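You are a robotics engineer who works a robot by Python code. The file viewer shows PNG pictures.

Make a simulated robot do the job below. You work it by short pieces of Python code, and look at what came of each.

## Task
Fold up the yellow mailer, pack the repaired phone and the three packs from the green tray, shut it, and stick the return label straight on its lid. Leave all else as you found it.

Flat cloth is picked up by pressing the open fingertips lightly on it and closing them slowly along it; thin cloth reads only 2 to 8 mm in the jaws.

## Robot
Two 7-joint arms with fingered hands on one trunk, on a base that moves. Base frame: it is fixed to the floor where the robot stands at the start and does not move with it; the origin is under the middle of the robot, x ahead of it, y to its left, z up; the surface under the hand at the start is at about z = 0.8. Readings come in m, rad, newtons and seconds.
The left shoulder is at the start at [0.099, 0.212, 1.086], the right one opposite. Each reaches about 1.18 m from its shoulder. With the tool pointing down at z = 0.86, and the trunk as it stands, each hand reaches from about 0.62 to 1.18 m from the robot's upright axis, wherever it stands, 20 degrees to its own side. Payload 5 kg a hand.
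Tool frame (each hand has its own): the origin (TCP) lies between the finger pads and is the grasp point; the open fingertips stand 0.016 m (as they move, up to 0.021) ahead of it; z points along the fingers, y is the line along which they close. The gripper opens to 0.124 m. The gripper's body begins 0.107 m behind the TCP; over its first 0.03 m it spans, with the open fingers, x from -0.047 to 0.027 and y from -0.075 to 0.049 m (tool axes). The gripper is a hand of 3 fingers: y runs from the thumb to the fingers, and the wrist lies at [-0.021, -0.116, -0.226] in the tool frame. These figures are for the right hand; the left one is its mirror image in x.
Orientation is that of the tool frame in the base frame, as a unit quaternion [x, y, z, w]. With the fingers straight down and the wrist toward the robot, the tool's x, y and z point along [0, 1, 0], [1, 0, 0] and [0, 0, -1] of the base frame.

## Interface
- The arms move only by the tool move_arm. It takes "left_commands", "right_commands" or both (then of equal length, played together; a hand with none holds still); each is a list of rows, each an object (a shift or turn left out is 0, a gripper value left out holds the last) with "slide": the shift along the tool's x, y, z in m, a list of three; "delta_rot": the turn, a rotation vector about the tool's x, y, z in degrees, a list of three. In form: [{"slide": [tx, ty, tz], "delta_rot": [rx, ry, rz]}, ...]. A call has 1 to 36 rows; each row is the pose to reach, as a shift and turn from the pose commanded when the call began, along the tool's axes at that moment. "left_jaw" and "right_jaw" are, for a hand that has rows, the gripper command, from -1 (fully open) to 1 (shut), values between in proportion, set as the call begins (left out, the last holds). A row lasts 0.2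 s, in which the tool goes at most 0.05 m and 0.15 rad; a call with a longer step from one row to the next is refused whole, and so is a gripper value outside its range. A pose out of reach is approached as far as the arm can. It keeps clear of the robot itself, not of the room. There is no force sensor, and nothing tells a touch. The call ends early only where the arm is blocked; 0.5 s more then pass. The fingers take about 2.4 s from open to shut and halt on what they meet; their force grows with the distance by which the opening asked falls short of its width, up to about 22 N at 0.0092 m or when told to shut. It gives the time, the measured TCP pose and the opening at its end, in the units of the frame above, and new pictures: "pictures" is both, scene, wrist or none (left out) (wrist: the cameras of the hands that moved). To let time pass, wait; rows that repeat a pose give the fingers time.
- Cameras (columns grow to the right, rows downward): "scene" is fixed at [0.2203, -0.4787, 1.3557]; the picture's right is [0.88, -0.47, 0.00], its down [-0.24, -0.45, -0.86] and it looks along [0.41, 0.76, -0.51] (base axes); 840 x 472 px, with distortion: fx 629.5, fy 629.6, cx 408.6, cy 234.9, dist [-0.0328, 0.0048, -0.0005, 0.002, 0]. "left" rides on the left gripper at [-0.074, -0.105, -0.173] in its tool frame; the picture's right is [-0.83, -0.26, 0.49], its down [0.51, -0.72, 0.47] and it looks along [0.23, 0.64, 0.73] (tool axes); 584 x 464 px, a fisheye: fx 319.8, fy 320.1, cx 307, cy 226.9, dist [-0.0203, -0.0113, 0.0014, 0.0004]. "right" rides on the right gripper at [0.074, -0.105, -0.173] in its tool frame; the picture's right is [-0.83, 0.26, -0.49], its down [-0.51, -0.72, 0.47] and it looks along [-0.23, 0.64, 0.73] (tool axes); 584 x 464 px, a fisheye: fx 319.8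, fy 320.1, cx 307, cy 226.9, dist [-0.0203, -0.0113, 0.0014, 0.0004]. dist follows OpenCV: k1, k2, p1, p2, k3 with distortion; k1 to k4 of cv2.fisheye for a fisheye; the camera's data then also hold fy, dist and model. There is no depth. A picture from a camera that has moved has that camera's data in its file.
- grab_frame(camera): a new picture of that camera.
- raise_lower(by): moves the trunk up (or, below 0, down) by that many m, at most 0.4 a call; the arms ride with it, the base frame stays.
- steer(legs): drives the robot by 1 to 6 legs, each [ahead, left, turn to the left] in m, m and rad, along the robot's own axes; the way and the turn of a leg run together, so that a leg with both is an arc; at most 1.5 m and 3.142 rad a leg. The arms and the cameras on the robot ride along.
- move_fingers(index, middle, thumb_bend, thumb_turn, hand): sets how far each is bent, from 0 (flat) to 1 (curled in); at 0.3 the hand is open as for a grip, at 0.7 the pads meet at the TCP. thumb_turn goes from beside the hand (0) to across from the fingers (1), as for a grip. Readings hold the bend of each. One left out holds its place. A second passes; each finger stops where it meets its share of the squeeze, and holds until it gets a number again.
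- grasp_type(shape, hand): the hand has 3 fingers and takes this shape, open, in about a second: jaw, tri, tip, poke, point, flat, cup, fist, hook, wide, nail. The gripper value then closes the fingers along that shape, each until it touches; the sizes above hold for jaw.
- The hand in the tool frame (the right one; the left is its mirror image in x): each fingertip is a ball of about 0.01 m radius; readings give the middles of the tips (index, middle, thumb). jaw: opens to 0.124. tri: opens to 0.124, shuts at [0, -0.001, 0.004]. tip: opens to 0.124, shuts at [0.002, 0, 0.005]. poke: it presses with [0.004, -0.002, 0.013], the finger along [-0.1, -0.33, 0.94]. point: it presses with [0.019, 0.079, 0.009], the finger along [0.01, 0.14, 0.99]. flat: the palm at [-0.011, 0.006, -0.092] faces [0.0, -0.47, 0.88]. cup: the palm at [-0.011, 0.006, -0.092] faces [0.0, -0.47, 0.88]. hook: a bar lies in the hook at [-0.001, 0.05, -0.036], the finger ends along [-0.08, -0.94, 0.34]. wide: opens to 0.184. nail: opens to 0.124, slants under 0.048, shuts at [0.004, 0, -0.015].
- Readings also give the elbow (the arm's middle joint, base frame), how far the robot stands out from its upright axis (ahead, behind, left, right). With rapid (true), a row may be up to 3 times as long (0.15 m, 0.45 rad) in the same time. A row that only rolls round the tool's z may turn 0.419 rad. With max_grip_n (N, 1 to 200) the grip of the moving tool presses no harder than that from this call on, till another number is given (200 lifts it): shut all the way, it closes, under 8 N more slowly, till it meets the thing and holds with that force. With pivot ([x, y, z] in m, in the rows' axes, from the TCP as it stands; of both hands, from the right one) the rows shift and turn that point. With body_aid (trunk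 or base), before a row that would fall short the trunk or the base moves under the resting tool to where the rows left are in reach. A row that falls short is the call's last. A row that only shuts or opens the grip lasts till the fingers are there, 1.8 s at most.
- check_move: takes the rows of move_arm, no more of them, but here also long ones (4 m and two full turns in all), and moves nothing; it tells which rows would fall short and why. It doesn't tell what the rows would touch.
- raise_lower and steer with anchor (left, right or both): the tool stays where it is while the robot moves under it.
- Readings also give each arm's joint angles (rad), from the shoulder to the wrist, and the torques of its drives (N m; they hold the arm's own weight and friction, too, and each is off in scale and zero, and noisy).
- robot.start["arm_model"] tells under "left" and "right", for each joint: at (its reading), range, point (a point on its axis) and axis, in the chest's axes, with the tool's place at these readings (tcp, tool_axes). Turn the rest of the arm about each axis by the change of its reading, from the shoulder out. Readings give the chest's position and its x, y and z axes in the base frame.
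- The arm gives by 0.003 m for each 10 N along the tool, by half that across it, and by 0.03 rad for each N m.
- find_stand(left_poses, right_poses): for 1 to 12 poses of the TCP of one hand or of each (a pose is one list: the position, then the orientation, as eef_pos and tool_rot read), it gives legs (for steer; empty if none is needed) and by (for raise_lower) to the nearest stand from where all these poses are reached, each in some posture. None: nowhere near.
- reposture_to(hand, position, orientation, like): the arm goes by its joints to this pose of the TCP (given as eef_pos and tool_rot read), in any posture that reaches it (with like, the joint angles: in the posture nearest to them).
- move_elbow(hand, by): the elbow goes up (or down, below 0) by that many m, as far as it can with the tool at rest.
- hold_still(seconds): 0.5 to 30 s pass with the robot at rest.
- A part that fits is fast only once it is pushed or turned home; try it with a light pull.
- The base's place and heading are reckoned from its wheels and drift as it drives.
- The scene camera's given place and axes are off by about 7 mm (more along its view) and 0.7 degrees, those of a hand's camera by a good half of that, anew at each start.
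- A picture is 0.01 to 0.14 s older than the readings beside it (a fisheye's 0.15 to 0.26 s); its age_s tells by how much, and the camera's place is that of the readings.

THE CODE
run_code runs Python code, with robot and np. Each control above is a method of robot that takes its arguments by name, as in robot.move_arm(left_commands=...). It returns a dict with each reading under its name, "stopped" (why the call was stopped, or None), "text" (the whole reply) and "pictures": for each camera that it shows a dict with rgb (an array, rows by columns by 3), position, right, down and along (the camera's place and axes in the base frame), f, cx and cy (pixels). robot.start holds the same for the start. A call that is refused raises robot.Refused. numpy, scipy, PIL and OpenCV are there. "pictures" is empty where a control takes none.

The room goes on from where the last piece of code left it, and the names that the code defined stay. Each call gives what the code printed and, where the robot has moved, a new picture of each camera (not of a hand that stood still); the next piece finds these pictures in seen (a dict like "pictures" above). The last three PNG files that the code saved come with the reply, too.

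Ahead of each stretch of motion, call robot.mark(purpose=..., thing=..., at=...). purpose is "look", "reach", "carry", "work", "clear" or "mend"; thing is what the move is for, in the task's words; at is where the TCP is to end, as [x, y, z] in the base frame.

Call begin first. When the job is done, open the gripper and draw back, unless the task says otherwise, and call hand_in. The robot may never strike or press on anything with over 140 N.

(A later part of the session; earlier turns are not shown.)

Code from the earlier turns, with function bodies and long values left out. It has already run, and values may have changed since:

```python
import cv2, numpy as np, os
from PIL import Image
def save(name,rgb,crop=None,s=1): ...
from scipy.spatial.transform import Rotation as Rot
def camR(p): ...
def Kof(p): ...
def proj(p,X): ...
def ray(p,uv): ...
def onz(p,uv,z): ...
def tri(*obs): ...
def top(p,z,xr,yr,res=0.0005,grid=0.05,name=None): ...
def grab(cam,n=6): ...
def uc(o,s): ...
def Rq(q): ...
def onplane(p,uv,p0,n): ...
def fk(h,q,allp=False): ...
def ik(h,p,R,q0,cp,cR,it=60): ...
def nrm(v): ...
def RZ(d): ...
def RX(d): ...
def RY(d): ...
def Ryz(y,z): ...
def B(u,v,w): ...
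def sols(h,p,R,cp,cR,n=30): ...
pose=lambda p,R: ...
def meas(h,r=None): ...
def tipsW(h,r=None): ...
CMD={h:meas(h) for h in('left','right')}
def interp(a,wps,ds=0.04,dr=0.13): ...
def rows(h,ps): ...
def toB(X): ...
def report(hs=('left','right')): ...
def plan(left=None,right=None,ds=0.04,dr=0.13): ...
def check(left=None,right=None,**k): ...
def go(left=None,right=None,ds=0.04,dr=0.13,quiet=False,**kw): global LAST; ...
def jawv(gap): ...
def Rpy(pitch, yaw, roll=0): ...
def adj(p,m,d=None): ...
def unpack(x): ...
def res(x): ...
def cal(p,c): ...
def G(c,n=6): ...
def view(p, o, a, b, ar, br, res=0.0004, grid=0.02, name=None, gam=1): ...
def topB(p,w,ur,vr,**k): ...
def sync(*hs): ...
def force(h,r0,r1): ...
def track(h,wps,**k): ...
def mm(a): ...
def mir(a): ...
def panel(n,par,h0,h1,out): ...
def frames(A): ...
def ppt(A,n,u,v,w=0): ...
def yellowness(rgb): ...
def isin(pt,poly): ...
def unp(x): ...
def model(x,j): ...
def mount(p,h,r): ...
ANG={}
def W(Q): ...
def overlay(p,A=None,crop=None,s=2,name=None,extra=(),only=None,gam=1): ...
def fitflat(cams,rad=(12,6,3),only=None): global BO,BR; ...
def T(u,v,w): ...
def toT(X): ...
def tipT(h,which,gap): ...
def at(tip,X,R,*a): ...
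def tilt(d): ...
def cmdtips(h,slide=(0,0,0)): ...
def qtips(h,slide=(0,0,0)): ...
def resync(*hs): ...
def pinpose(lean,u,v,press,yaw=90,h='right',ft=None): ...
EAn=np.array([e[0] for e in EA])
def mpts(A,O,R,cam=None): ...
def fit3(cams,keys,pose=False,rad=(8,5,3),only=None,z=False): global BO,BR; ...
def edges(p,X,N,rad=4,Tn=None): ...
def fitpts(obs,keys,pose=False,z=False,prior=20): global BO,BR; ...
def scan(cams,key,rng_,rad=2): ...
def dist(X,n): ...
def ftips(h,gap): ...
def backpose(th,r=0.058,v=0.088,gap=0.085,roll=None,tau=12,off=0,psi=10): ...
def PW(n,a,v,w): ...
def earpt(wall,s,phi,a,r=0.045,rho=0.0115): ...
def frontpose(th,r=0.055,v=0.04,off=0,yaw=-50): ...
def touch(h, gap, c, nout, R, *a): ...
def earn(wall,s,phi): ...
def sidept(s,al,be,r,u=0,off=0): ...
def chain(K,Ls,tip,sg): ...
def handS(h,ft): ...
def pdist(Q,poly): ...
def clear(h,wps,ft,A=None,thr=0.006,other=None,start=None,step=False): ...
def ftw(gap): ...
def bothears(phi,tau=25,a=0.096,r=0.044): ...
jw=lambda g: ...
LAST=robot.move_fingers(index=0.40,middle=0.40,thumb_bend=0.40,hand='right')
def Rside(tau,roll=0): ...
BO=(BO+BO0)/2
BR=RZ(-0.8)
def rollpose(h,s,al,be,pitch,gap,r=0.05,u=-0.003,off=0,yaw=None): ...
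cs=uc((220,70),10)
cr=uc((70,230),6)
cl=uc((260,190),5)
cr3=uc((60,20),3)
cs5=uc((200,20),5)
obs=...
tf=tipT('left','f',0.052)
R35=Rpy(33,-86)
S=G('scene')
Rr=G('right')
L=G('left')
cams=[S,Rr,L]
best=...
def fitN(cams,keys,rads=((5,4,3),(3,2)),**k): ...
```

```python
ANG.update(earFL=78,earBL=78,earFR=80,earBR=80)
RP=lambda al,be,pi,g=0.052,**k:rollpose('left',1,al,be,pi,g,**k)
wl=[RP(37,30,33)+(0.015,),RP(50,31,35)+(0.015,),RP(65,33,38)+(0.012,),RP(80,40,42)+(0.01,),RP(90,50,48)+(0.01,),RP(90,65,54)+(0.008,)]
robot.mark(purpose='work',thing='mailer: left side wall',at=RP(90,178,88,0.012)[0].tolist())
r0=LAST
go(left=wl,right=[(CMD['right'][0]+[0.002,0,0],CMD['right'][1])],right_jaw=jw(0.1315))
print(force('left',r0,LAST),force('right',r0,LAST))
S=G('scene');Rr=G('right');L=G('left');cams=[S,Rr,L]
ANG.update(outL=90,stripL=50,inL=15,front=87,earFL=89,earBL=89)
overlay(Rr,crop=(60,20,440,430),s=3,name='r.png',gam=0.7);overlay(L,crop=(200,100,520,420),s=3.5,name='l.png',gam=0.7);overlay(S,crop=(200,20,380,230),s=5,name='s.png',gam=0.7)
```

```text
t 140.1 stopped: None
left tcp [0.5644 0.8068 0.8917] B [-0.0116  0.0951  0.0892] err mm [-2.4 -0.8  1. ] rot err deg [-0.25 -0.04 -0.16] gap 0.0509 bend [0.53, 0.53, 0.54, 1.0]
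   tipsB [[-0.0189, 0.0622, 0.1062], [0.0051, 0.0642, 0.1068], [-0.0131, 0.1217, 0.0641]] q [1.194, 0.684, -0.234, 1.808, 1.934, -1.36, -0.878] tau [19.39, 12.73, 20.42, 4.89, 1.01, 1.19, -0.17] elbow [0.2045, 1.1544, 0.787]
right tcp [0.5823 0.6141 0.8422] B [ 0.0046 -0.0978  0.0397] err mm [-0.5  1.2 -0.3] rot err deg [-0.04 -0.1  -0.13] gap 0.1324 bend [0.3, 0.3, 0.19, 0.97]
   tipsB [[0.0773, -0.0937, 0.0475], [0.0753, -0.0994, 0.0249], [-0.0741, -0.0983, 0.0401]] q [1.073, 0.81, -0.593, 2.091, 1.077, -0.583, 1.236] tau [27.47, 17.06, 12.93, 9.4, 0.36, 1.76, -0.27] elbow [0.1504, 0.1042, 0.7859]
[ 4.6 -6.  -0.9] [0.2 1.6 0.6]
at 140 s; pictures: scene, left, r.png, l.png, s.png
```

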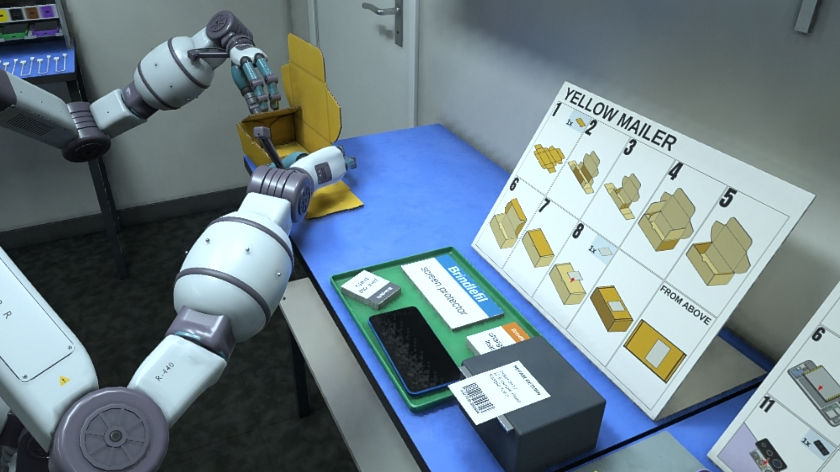

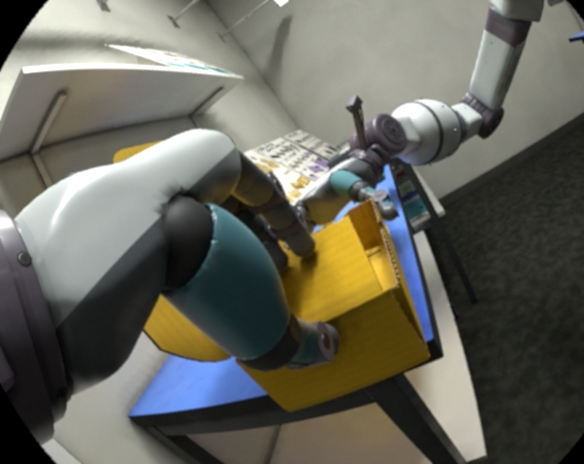

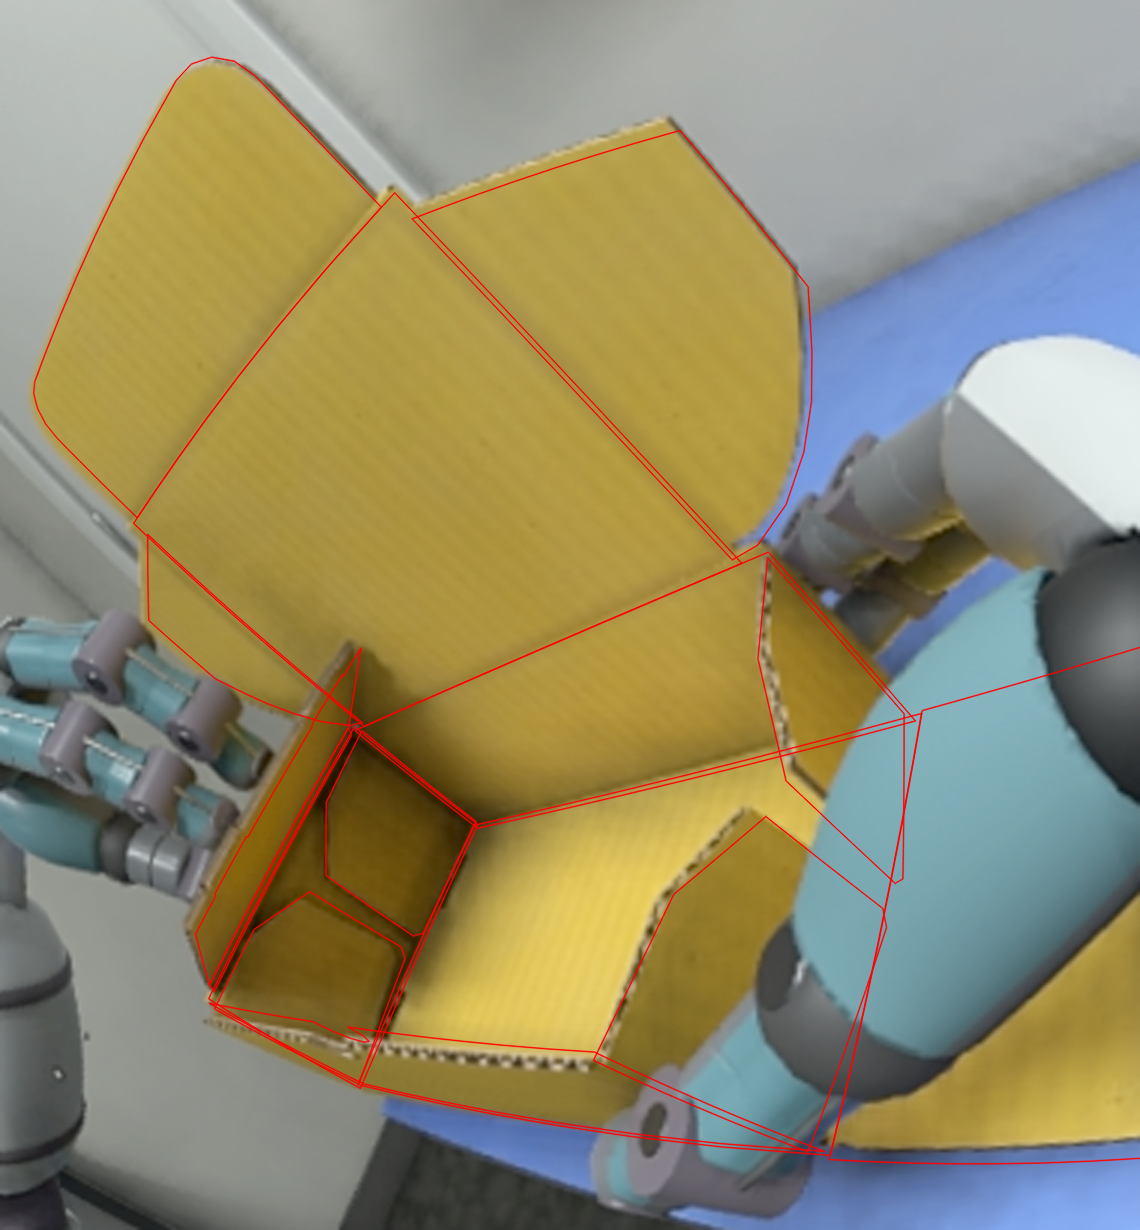

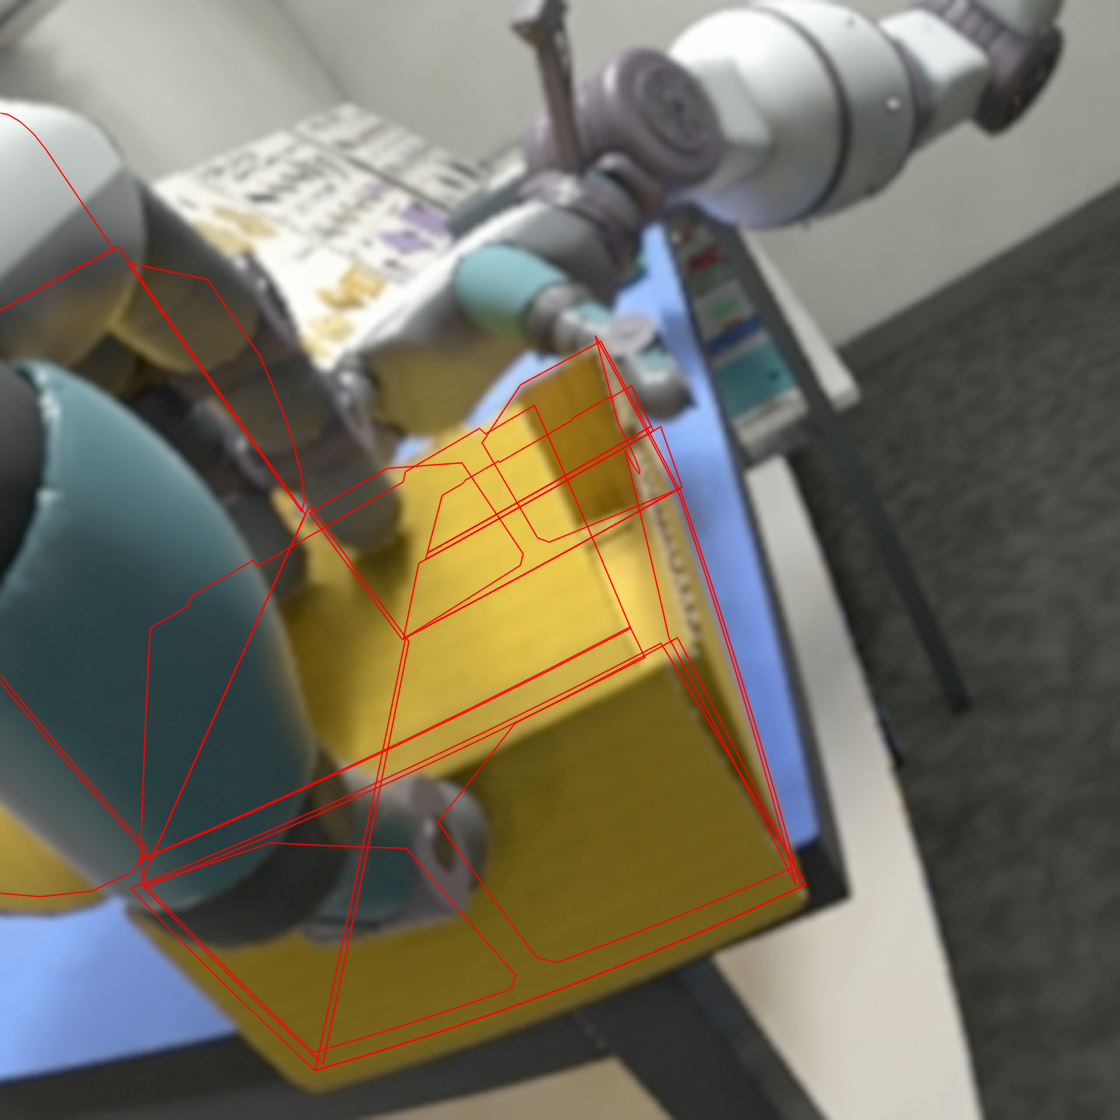

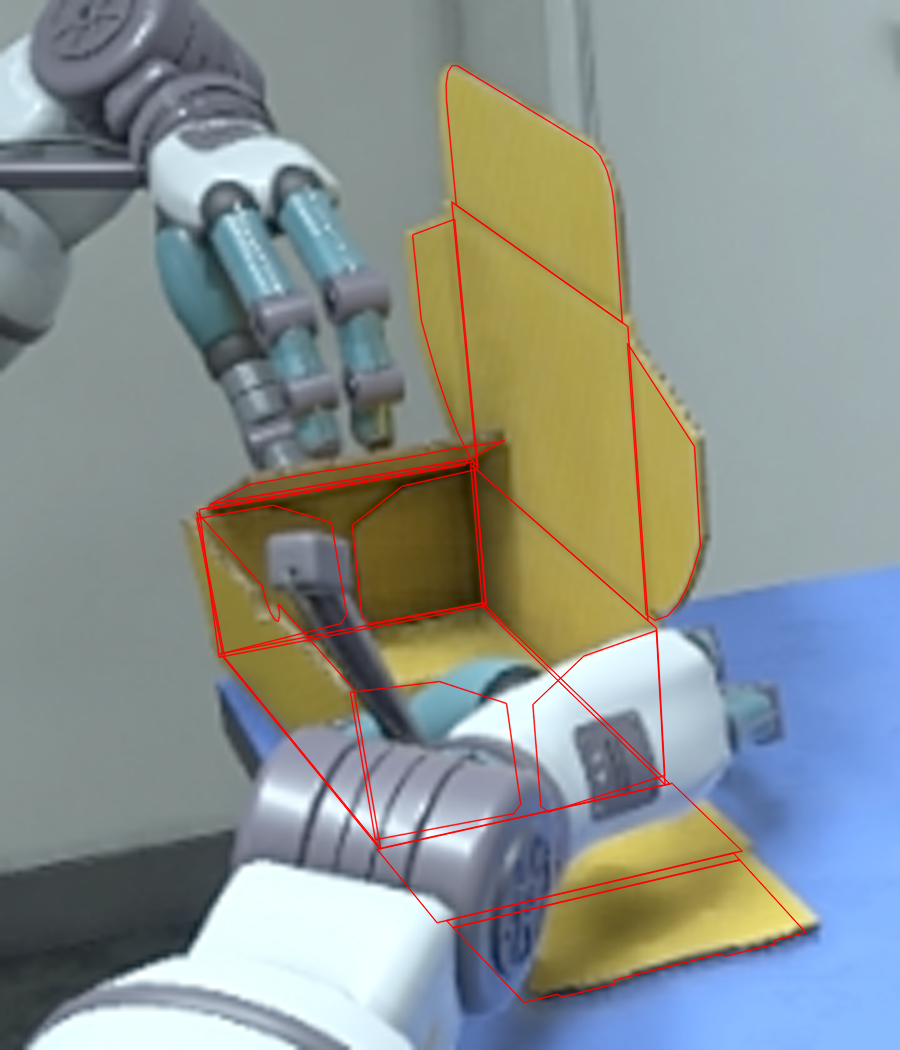

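```python
ANG.update(front=84)
fitN([S,Rr],['outL','stripL','back','front','lid'],pose=True)
r0=LAST
go(left=[RP(90,80,61)+(0.008,),RP(90,95,67)+(0.008,),RP(90,110,73)+(0.008,),RP(90,124,79)+(0.007,)])
print(force('left',r0,LAST),force('right',r0,LAST))
S=G('scene');Rr=G('right');L=G('left');cams=[S,Rr,L]
ANG.update(outL=90,stripL=85,inL=39)
overlay(Rr,crop=(60,150,440,430),s=3,name='r.png',gam=0.7);overlay(L,crop=(200,100,520,460),s=3,name='l.png',gam=0.7);overlay(S,crop=(200,60,380,230),s=5,name='s.png',gam=0.7)
```

```text
fit {'outL': 79.0, 'stripL': 61.2, 'back': 89.5, 'front': 83.2, 'lid': 1.9} n {'outL': 51, 'stripL': 26, 'back': 21, 'front': 99, 'lid': 11} BO [0.578  0.7128 0.8025] yaw 1.65 res 0.69
fit {'outL': 70.2, 'stripL': 72.0, 'back': 89.5, 'front': 82.9, 'lid': 1.8} n {'outL': 35, 'stripL': 22, 'back': 19, 'front': 89, 'lid': 7} BO [0.578  0.7128 0.8025] yaw 1.63 res 0.59
t 142.3 stopped: None
left tcp [0.566  0.8034 0.8532] B [-0.0094  0.0909  0.0507] err mm [ 0.   0.6 -0. ] rot err deg [-0.03 -0.03  0.02] gap 0.0512 bend [0.54, 0.53, 0.54, 1.0]
   tipsB [[-0.0162, 0.0552, 0.0533], [0.0087, 0.0568, 0.0529], [-0.0116, 0.1256, 0.0393]] q [1.381, 0.742, -0.483, 1.862, 1.649, -1.478, -0.684] tau [21.31, 12.54, 23.57, 4.33, 0.8, 0.6, -0.02] elbow [0.2462, 1.1704, 0.838]
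[-0.4  3.3  3.2] [ 0.2 -2.1 -0.3]
at 142 s; pictures: scene, left, r.png, l.png, s.png
```

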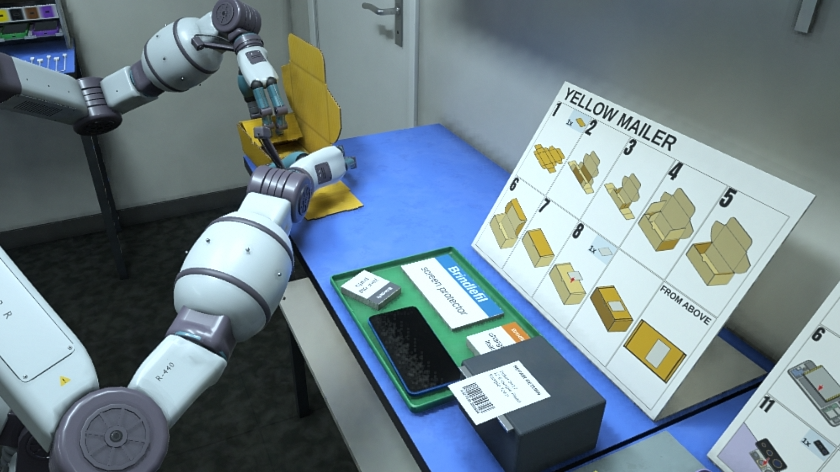

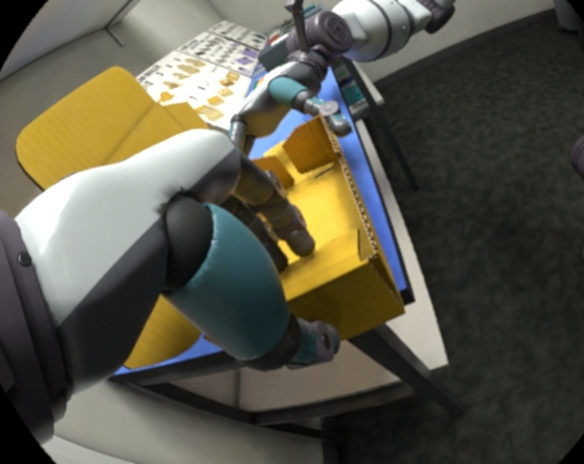

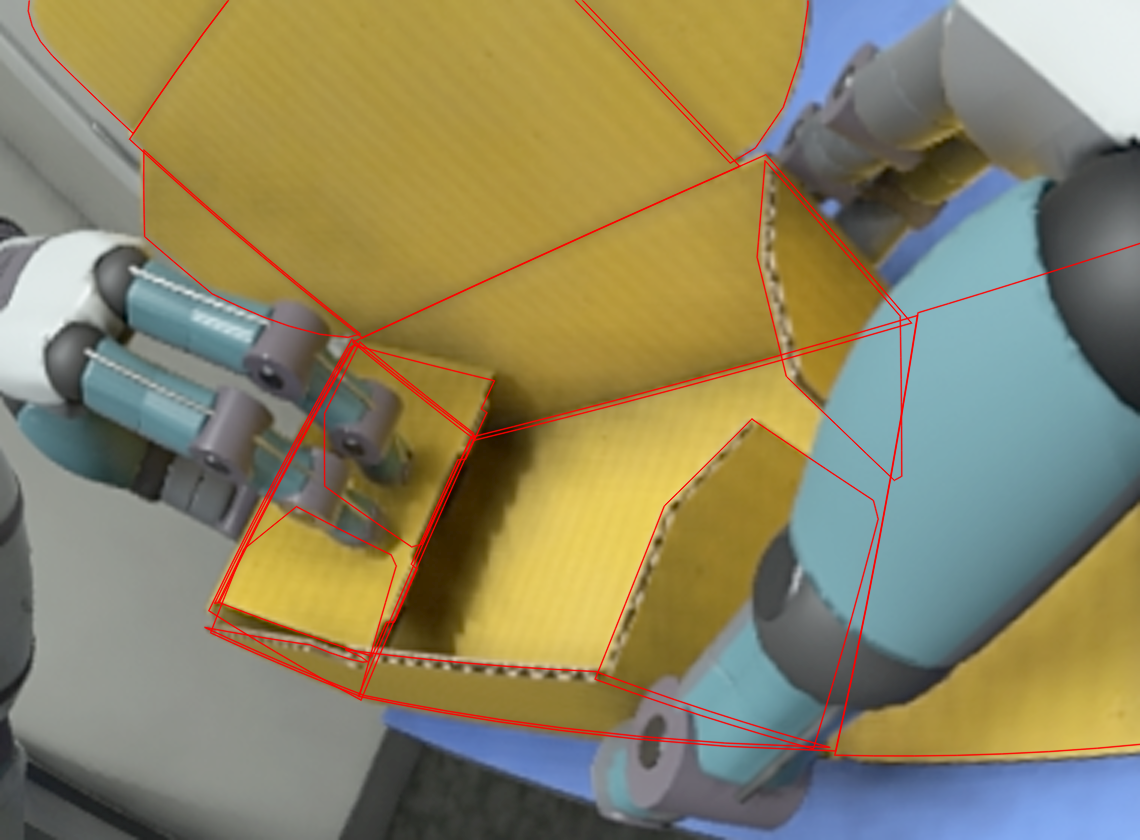

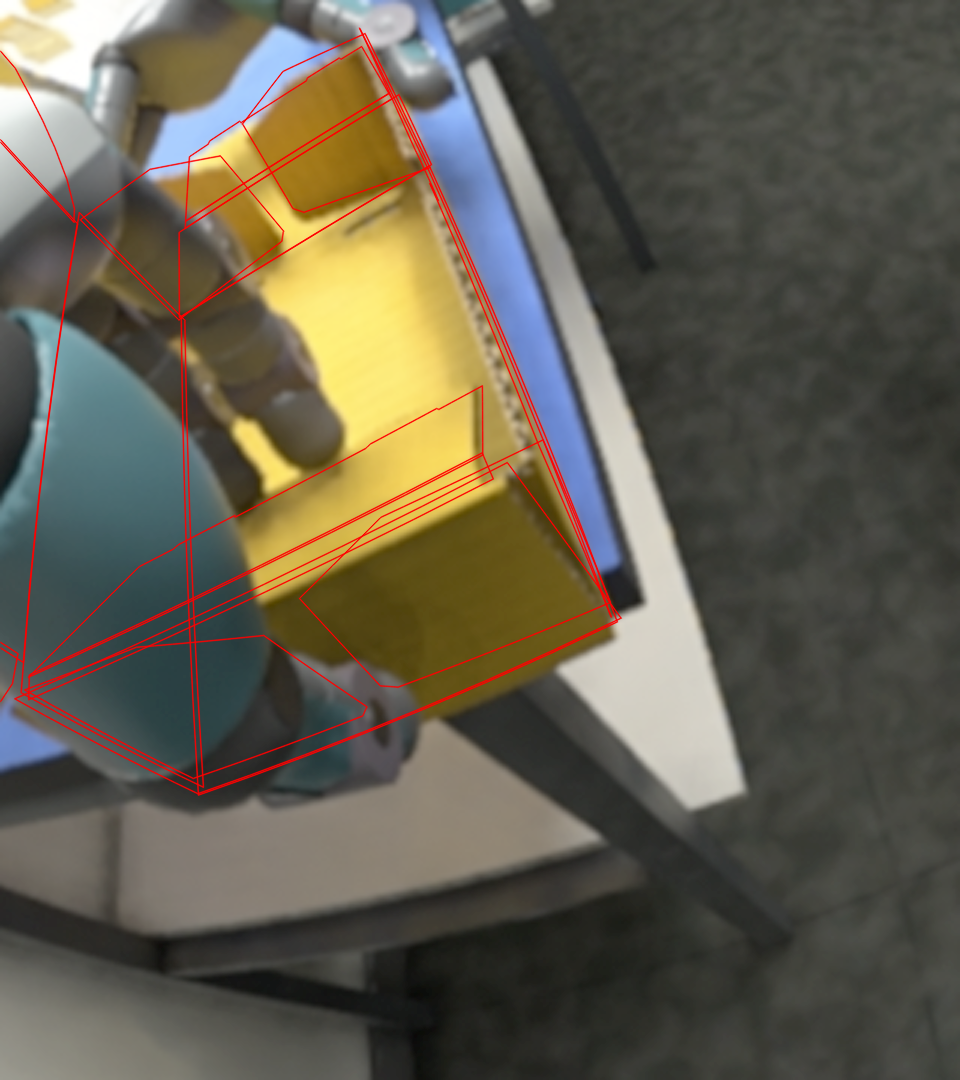

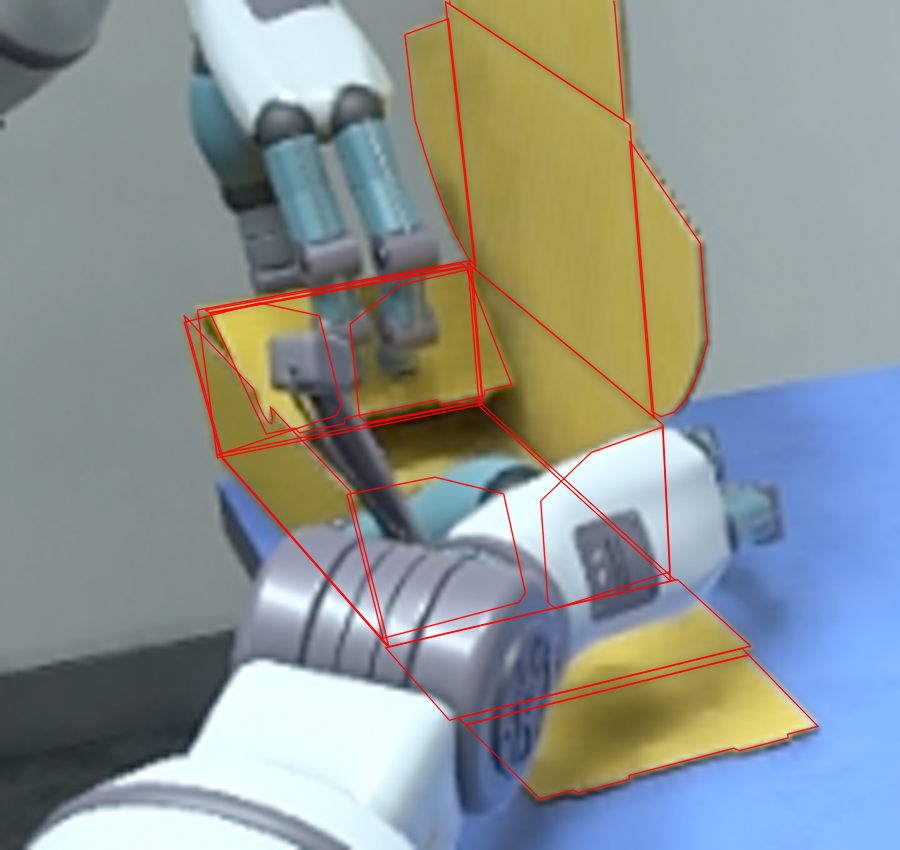

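```python
r0=LAST
go(left=[RP(90,135,82,0.044),RP(90,146,85,0.037),RP(90,156,87,0.031)],left_jaw=jawv(0.031),max_grip_n=200)
go(left=[RP(90,165,88,0.024),RP(90,172,88,0.018),RP(90,178,88,0.011,r=0.049),RP(90,178,88,0.011,r=0.049),RP(90,178,88,0.011,r=0.049)],left_jaw=1)
print(force('left',r0,LAST),force('right',r0,LAST))
S=G('scene');Rr=G('right');L=G('left');cams=[S,Rr,L]
ANG.update(outL=90,stripL=90,inL=90)
overlay(Rr,crop=(60,150,440,430),s=3,name='r.png',gam=0.7);overlay(L,crop=(200,100,520,460),s=3,name='l.png',gam=0.7);overlay(S,crop=(200,60,380,230),s=5,name='s.png',gam=0.7)
```

```text
t 143.4 stopped: None
left tcp [0.5638 0.8086 0.8356] B [-0.0115  0.0961  0.0331] err mm [-2.7 -0.   1.1] rot err deg [ 0.02 -0.08 -0.  ] gap 0.0373 bend [0.59, 0.57, 0.6, 1.0]
   tipsB [[-0.0178, 0.0681, 0.0291], [0.0054, 0.0657, 0.0309], [-0.0135, 0.1217, 0.029]] q [1.428, 0.742, -0.559, 1.869, 1.567, -1.541, -0.642] tau [22.75, 10.67, 24.1, 4.34, 0.6, 0.53, 0.07] elbow [0.2559, 1.1713, 0.8506]
t 145.0 stopped: None
left tcp [0.5662 0.8157 0.8293] B [-0.0089  0.1032  0.0268] err mm [-0.8 -0.4  2.9] rot err deg [-0.3   0.09  0.21] gap 0.0241 bend [0.64, 0.63, 0.63, 1.0]
   tipsB [[-0.0157, 0.0841, 0.023], [0.0084, 0.082, 0.0231], [-0.0097, 0.1195, 0.0229]] q [1.422, 0.749, -0.56, 1.861, 1.562, -1.545, -0.656] tau [21.39, 10.26, 22.79, 3.41, 0.53, 0.84, -0.3] elbow [0.2523, 1.1734, 0.8535]
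[ 2.  -2.1 -1.8] [-0.1  1.2 -0.1]
at 146 s; pictures: scene, left, r.png, l.png, s.png
```

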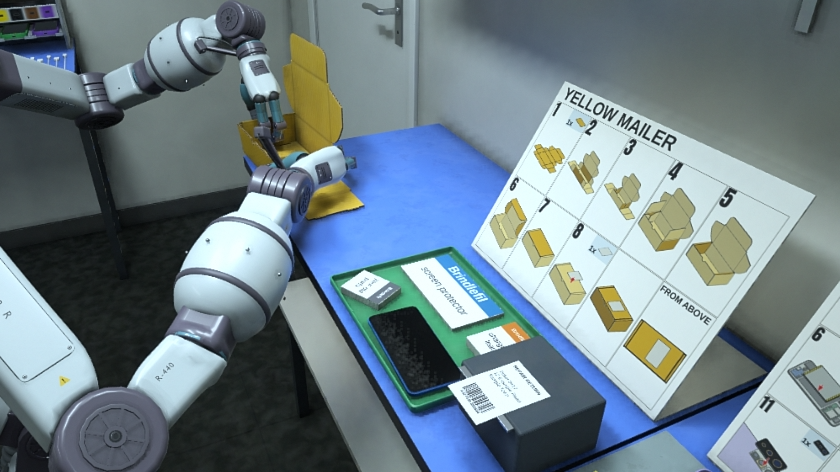

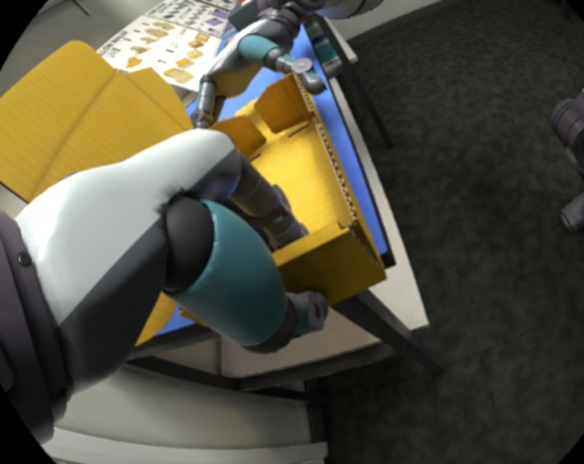

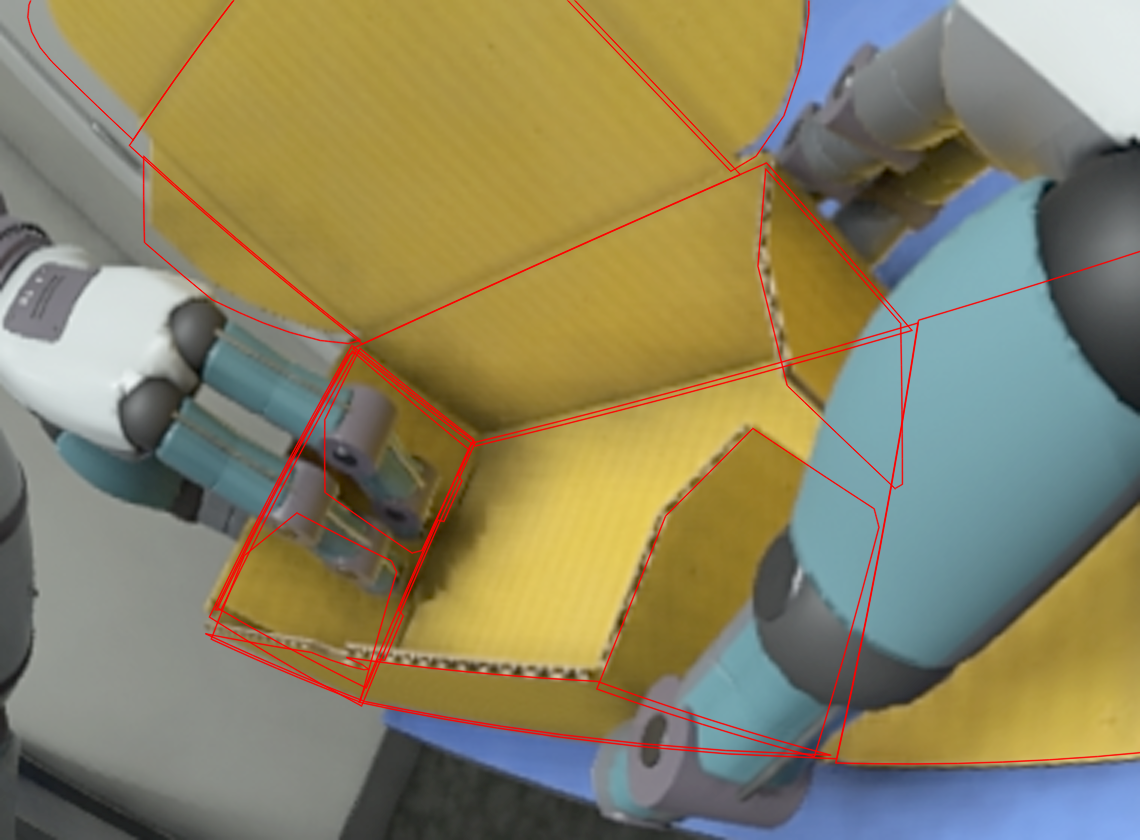

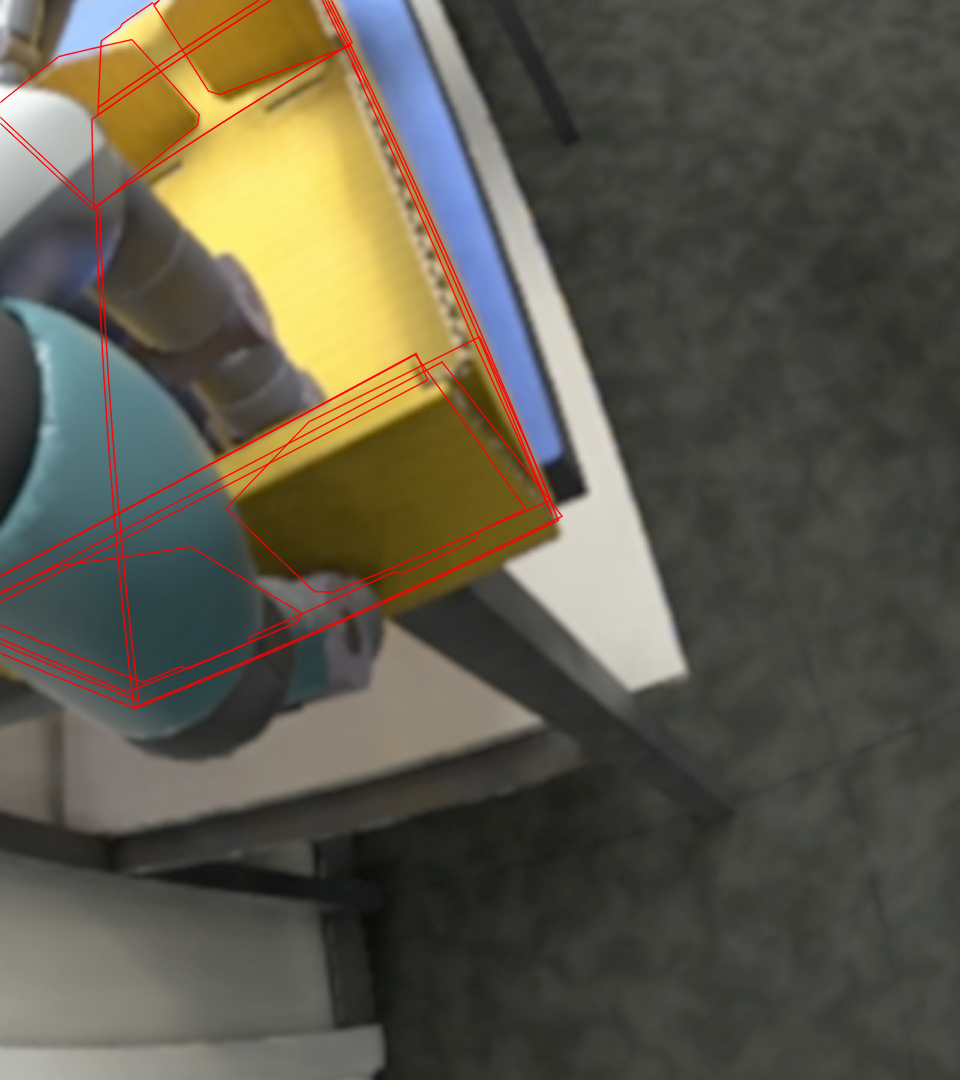

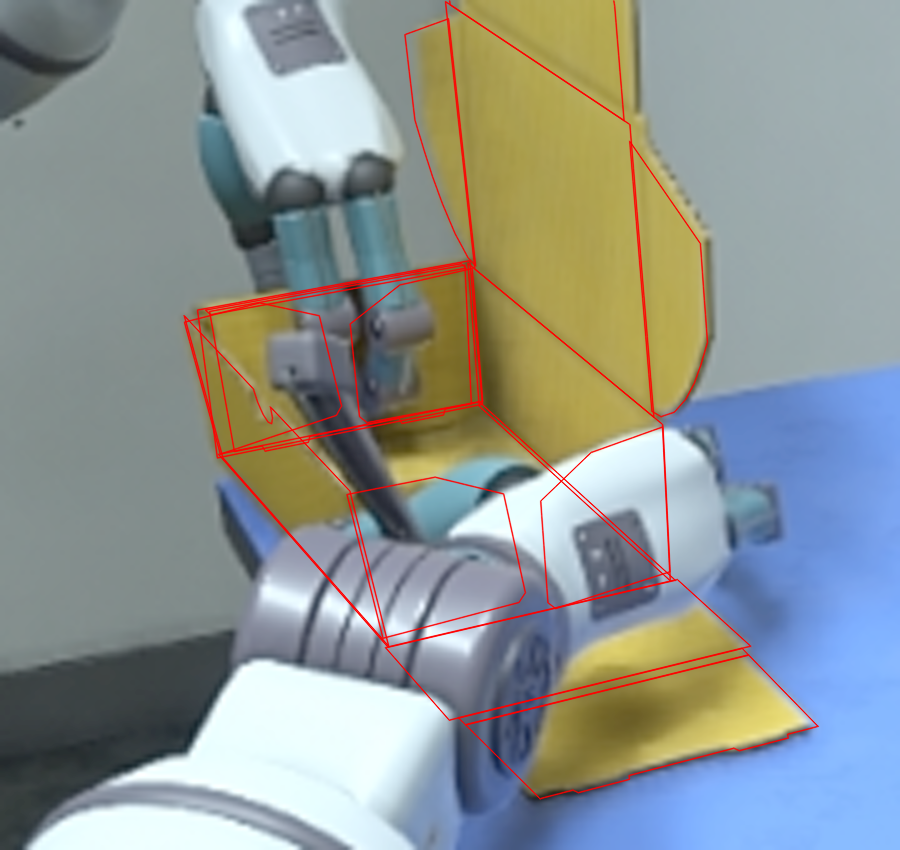

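```python
S=G('scene',10);Rr=G('right',10);L=G('left',10)
def gsave(name,p,crop,s,gam=0.7):
    im=cv2.resize(p['rgb'][crop[1]:crop[3],crop[0]:crop[2]],None,fx=s,fy=s,interpolation=cv2.INTER_CUBIC)
    Image.fromarray((255*(im/255.)**gam).astype(np.uint8)).save(name)
gsave('r.png',Rr,(120,250,250,390),8);gsave('s.png',S,(230,100,320,170),12);gsave('l.png',L,(250,170,400,330),6)
```

```text
at 146 s; pictures: r.png, s.png, l.png
```

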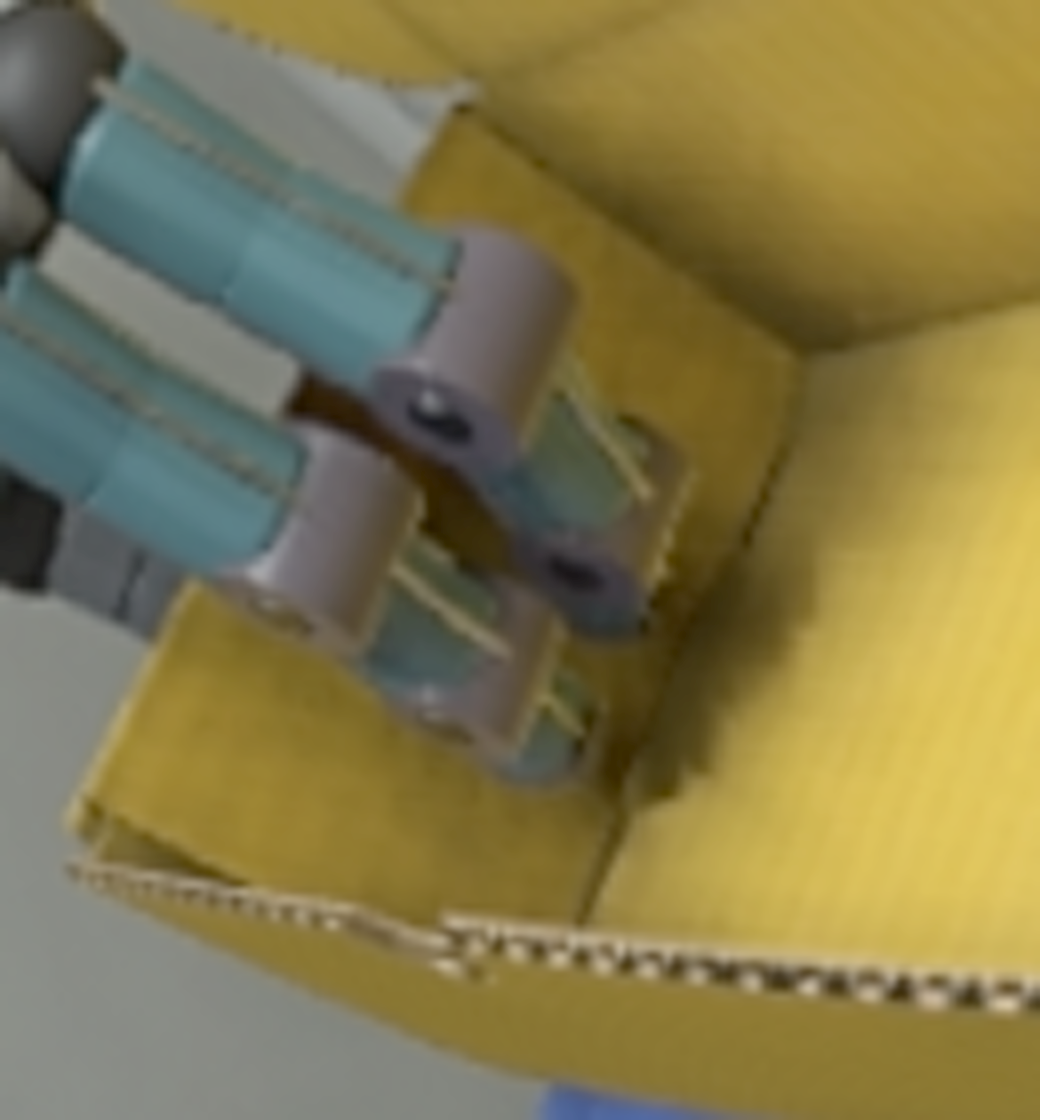

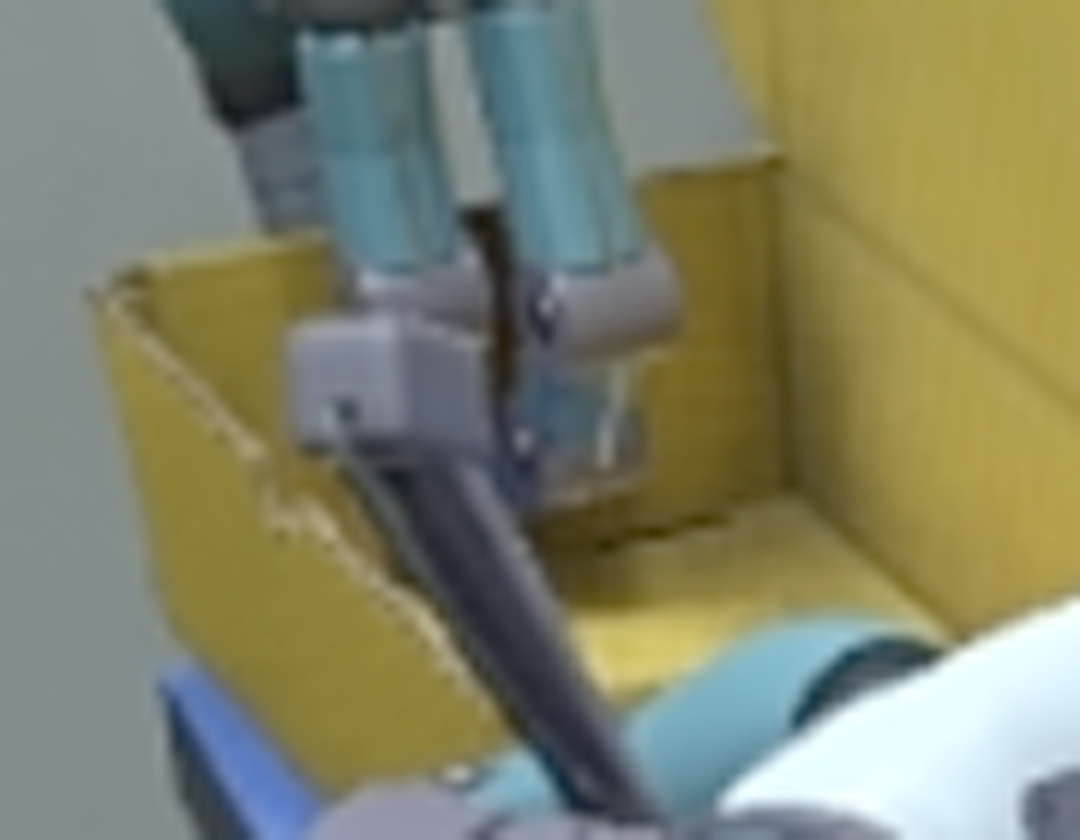

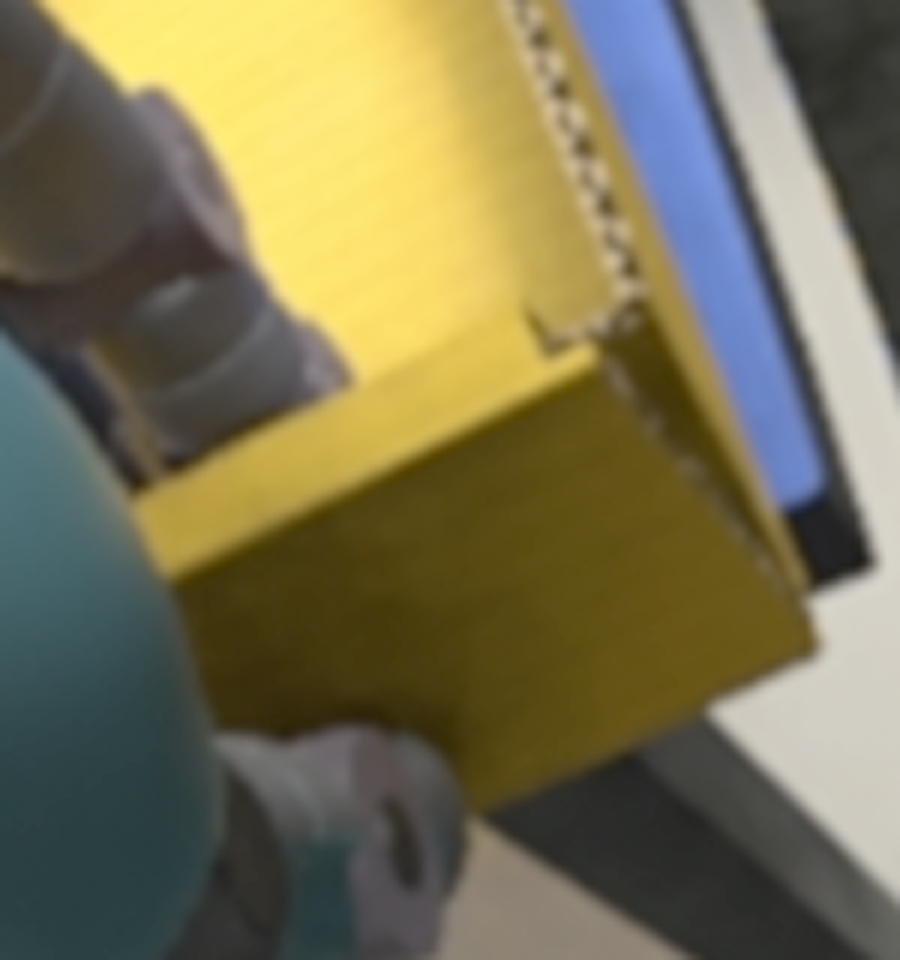

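```python
ANG.update(outL=90,stripL=90,inL=90,back=88,front=85,lid=1)
fitN([S,Rr],['back','front','lid'],pose=True)
BOf,BRf=BO.copy(),BR.copy()
eP=T(0.07,0,0);eD=nrm(T(1,0,0)-T(0,0,0));print('edge in B',toB(np.array([T(0.01,0,0),T(0.13,0,0)])))
def tilt(a): 
    Q=Rot.from_rotvec(-eD*np.radians(a)).as_matrix();return lambda p,R:(eP+Q@(p-eP),Q@R)
Ot,Rt_=tilt(13)(BOf,BRf);print('flap end tilted',toB(Ot+Rt_@np.array([0,-0.25,0])))
def Rroll(tau,rho,yaw=90): return BR@RZ(yaw-90)@Ryz([1,0,0],[0,np.cos(np.radians(tau)),-np.sin(np.radians(tau))])@RZ(-rho)
print(np.abs(Rroll(33,90,86)-Rpy(33,86)).max())
ftR=ftips('right',0.052);ti=tipT('right','i',0.052)
# straddle pin
def straddle(pitch,gap,press,u=-0.008,vf=0.012):
    R=Rpy(pitch,-87);return at(tipT('left','f',gap),B(u+0.004,vf,0.0108-press),R)
for pi,g,vf in[(77,0.10,0.008),(80,0.10,0.008),(78,0.09,0.018),(75,0.11,0.0)]:
    p,R=straddle(pi,g,0,vf=vf);print(pi,g,toB(p+ftips('left',g)@R.T).round(4).tolist(),end=' ');clear('left',[(p,R)],ftips('left',g),thr=0.012)
othL=('left',straddle(77,0.1,0,vf=0.008),ftips('left',0.1))
sched=[(20,0,24,0),(28,3,24,10),(36,8,25,30),(45,14,27,52),(55,20,30,74),(66,26,35,90)]
for al,be,tau,rho in sched:
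    R=Rroll(tau,rho,86);X=sidept(-1,al,be,0.05,u=-0.003+0.012*(1-rho/90));tp=ti+(tipT('right','f',0.052)-ti)*rho/90;p=X-R@tp
    A=dict(ANG);A.update(outR=al,stripR=be*.75,inR=be*.25)
    print((al,be),toB(p).round(3),toB(p+ftR@R.T).round(3).tolist(),end=' ');clear('right',[(p,R)],ftR,A,thr=0.008,other=othL)
for al,be,pi,g in [(80,40,42,.052),(90,50,48,.052),(90,70,56,.052),(90,90,65,.052),(90,110,73,.052),(90,130,81,.046),(90,150,86,.035),(90,178,88,.012)]:
    p,R=rollpose('right',-1,al,be,pi,g);A=dict(ANG);A.update(outR=al,stripR=be/2,inR=be/2,earFR=90,earBR=90)
    print((al,be),end=' ');clear('right',[(p,R)],ftips('right',g),A,thr=0.008,other=othL)
```

```text
fit {'back': 87.5, 'front': 84.2, 'lid': 3.0} n {'back': 22, 'front': 106, 'lid': 14} BO [0.579  0.7131 0.8025] yaw 1.13 res 0.59
fit {'back': 87.4, 'front': 84.1, 'lid': 3.1} n {'back': 18, 'front': 97, 'lid': 10} BO [0.579  0.7132 0.8025] yaw 1.12 res 0.55
edge in B [[-0.0608  0.0884 -0.0025]
 [ 0.0588  0.0785 -0.0025]]
flap end tilted [ 0.0007 -0.241   0.0747]
2.1510571102112408e-16
77 0.1 [[-0.0165, 0.0073, 0.0108], [0.008, 0.0086, 0.0108], [-0.0141, 0.1243, -0.0151]] 0 [('indextip', 'base', 0), ('indextip', 'table', 3), ('thumb1', 'stripL', 4), ('thumb1', 'outL', 4), ('thumb1', 'earFL', 8), ('thumb1', 'inL', 10)]
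80 0.1 [[-0.0165, 0.0073, 0.0108], [0.008, 0.0086, 0.0108], [-0.0142, 0.1255, -0.009]] 0 [('indextip', 'base', 0), ('thumb1', 'stripL', 3), ('thumb1', 'outL', 3), ('indextip', 'table', 3), ('thumb1', 'earFL', 7), ('thumb1', 'inL', 9)]
78 0.09 [[-0.0165, 0.0173, 0.0108], [0.008, 0.0186, 0.0108], [-0.0136, 0.125, -0.011]] 0 [('indextip', 'base', 0), ('indextip', 'table', 3), ('thumbtip', 'outL', 8), ('thumb1', 'stripL', 9)]
75 0.11 [[-0.0165, -0.0007, 0.0108], [0.008, 0.0006, 0.0108], [-0.0146, 0.125, -0.0218]] 0 [('indextip', 'base', 0), ('thumb1', 'stripL', 1), ('thumb1', 'outL', 1), ('indextip', 'table', 3), ('thumb1', 'earFL', 5), ('thumb1', 'inL', 7)]
(20, 0) [-0.027 -0.236  0.025] [[0.009, -0.23, 0.031], [0.008, -0.24, 0.009], [-0.063, -0.23, 0.024]] 0 [('index2', 'inR', -1), ('middletip', 'table', 1)]
(28, 3) [-0.027 -0.231  0.04 ] [[0.007, -0.223, 0.052], [0.011, -0.233, 0.03], [-0.062, -0.228, 0.033]] 0 [('index2', 'inR', -2)]
(36, 8) [-0.024 -0.225  0.053] [[0.003, -0.212, 0.073], [0.015, -0.221, 0.054], [-0.056, -0.227, 0.035]] 0 [('index2', 'inR', -4)]
(45, 14) [-0.02  -0.213  0.066] [[-0.003, -0.195, 0.094], [0.015, -0.203, 0.08], [-0.043, -0.221, 0.039]] 0 [('index2', 'inR', -4)]
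(55, 20) [-0.014 -0.195  0.08 ] [[-0.011, -0.173, 0.109], [0.013, -0.178, 0.103], [-0.025, -0.208, 0.048]] 0 [('indextip', 'inR', -2)]
(66, 26) [-0.009 -0.172  0.092] [[-0.015, -0.147, 0.119], [0.009, -0.148, 0.119], [-0.01, -0.189, 0.061]] 0 [('indextip', 'inR', 0)]
(80, 40) 0 [('indextip', 'inR', -1)]
(90, 50) 0 [('indextip', 'inR', -1)]
(90, 70) 0 [('indextip', 'inR', 0), ('thumbtip', 'outR', 1), ('thumbtip', 'stripR', 2), ('thumbtip', 'earFR', 5)]
(90, 90) 0 [('thumbtip', 'outR', -1), ('indextip', 'inR', 0), ('thumbtip', 'earFR', 2), ('thumbtip', 'stripR', 5)]
(90, 110) 0 [('middletip', 'inR', 0), ('thumbtip', 'outR', 0), ('thumbtip', 'earFR', 4)]
(90, 130) 0 [('middletip', 'inR', -1), ('thumbtip', 'outR', 1), ('thumbtip', 'earFR', 5)]
(90, 150) 0 [('middletip', 'inR', -1), ('thumbtip', 'outR', 1), ('thumbtip', 'earFR', 5)]
(90, 178) 0 [('middletip', 'inR', -1), ('thumbtip', 'outR', 0), ('thumbtip', 'earFR', 3), ('middletip', 'earBR', 4), ('indextip', 'base', 8)]
at 146 s; pictures: none, as the robot has not moved
```

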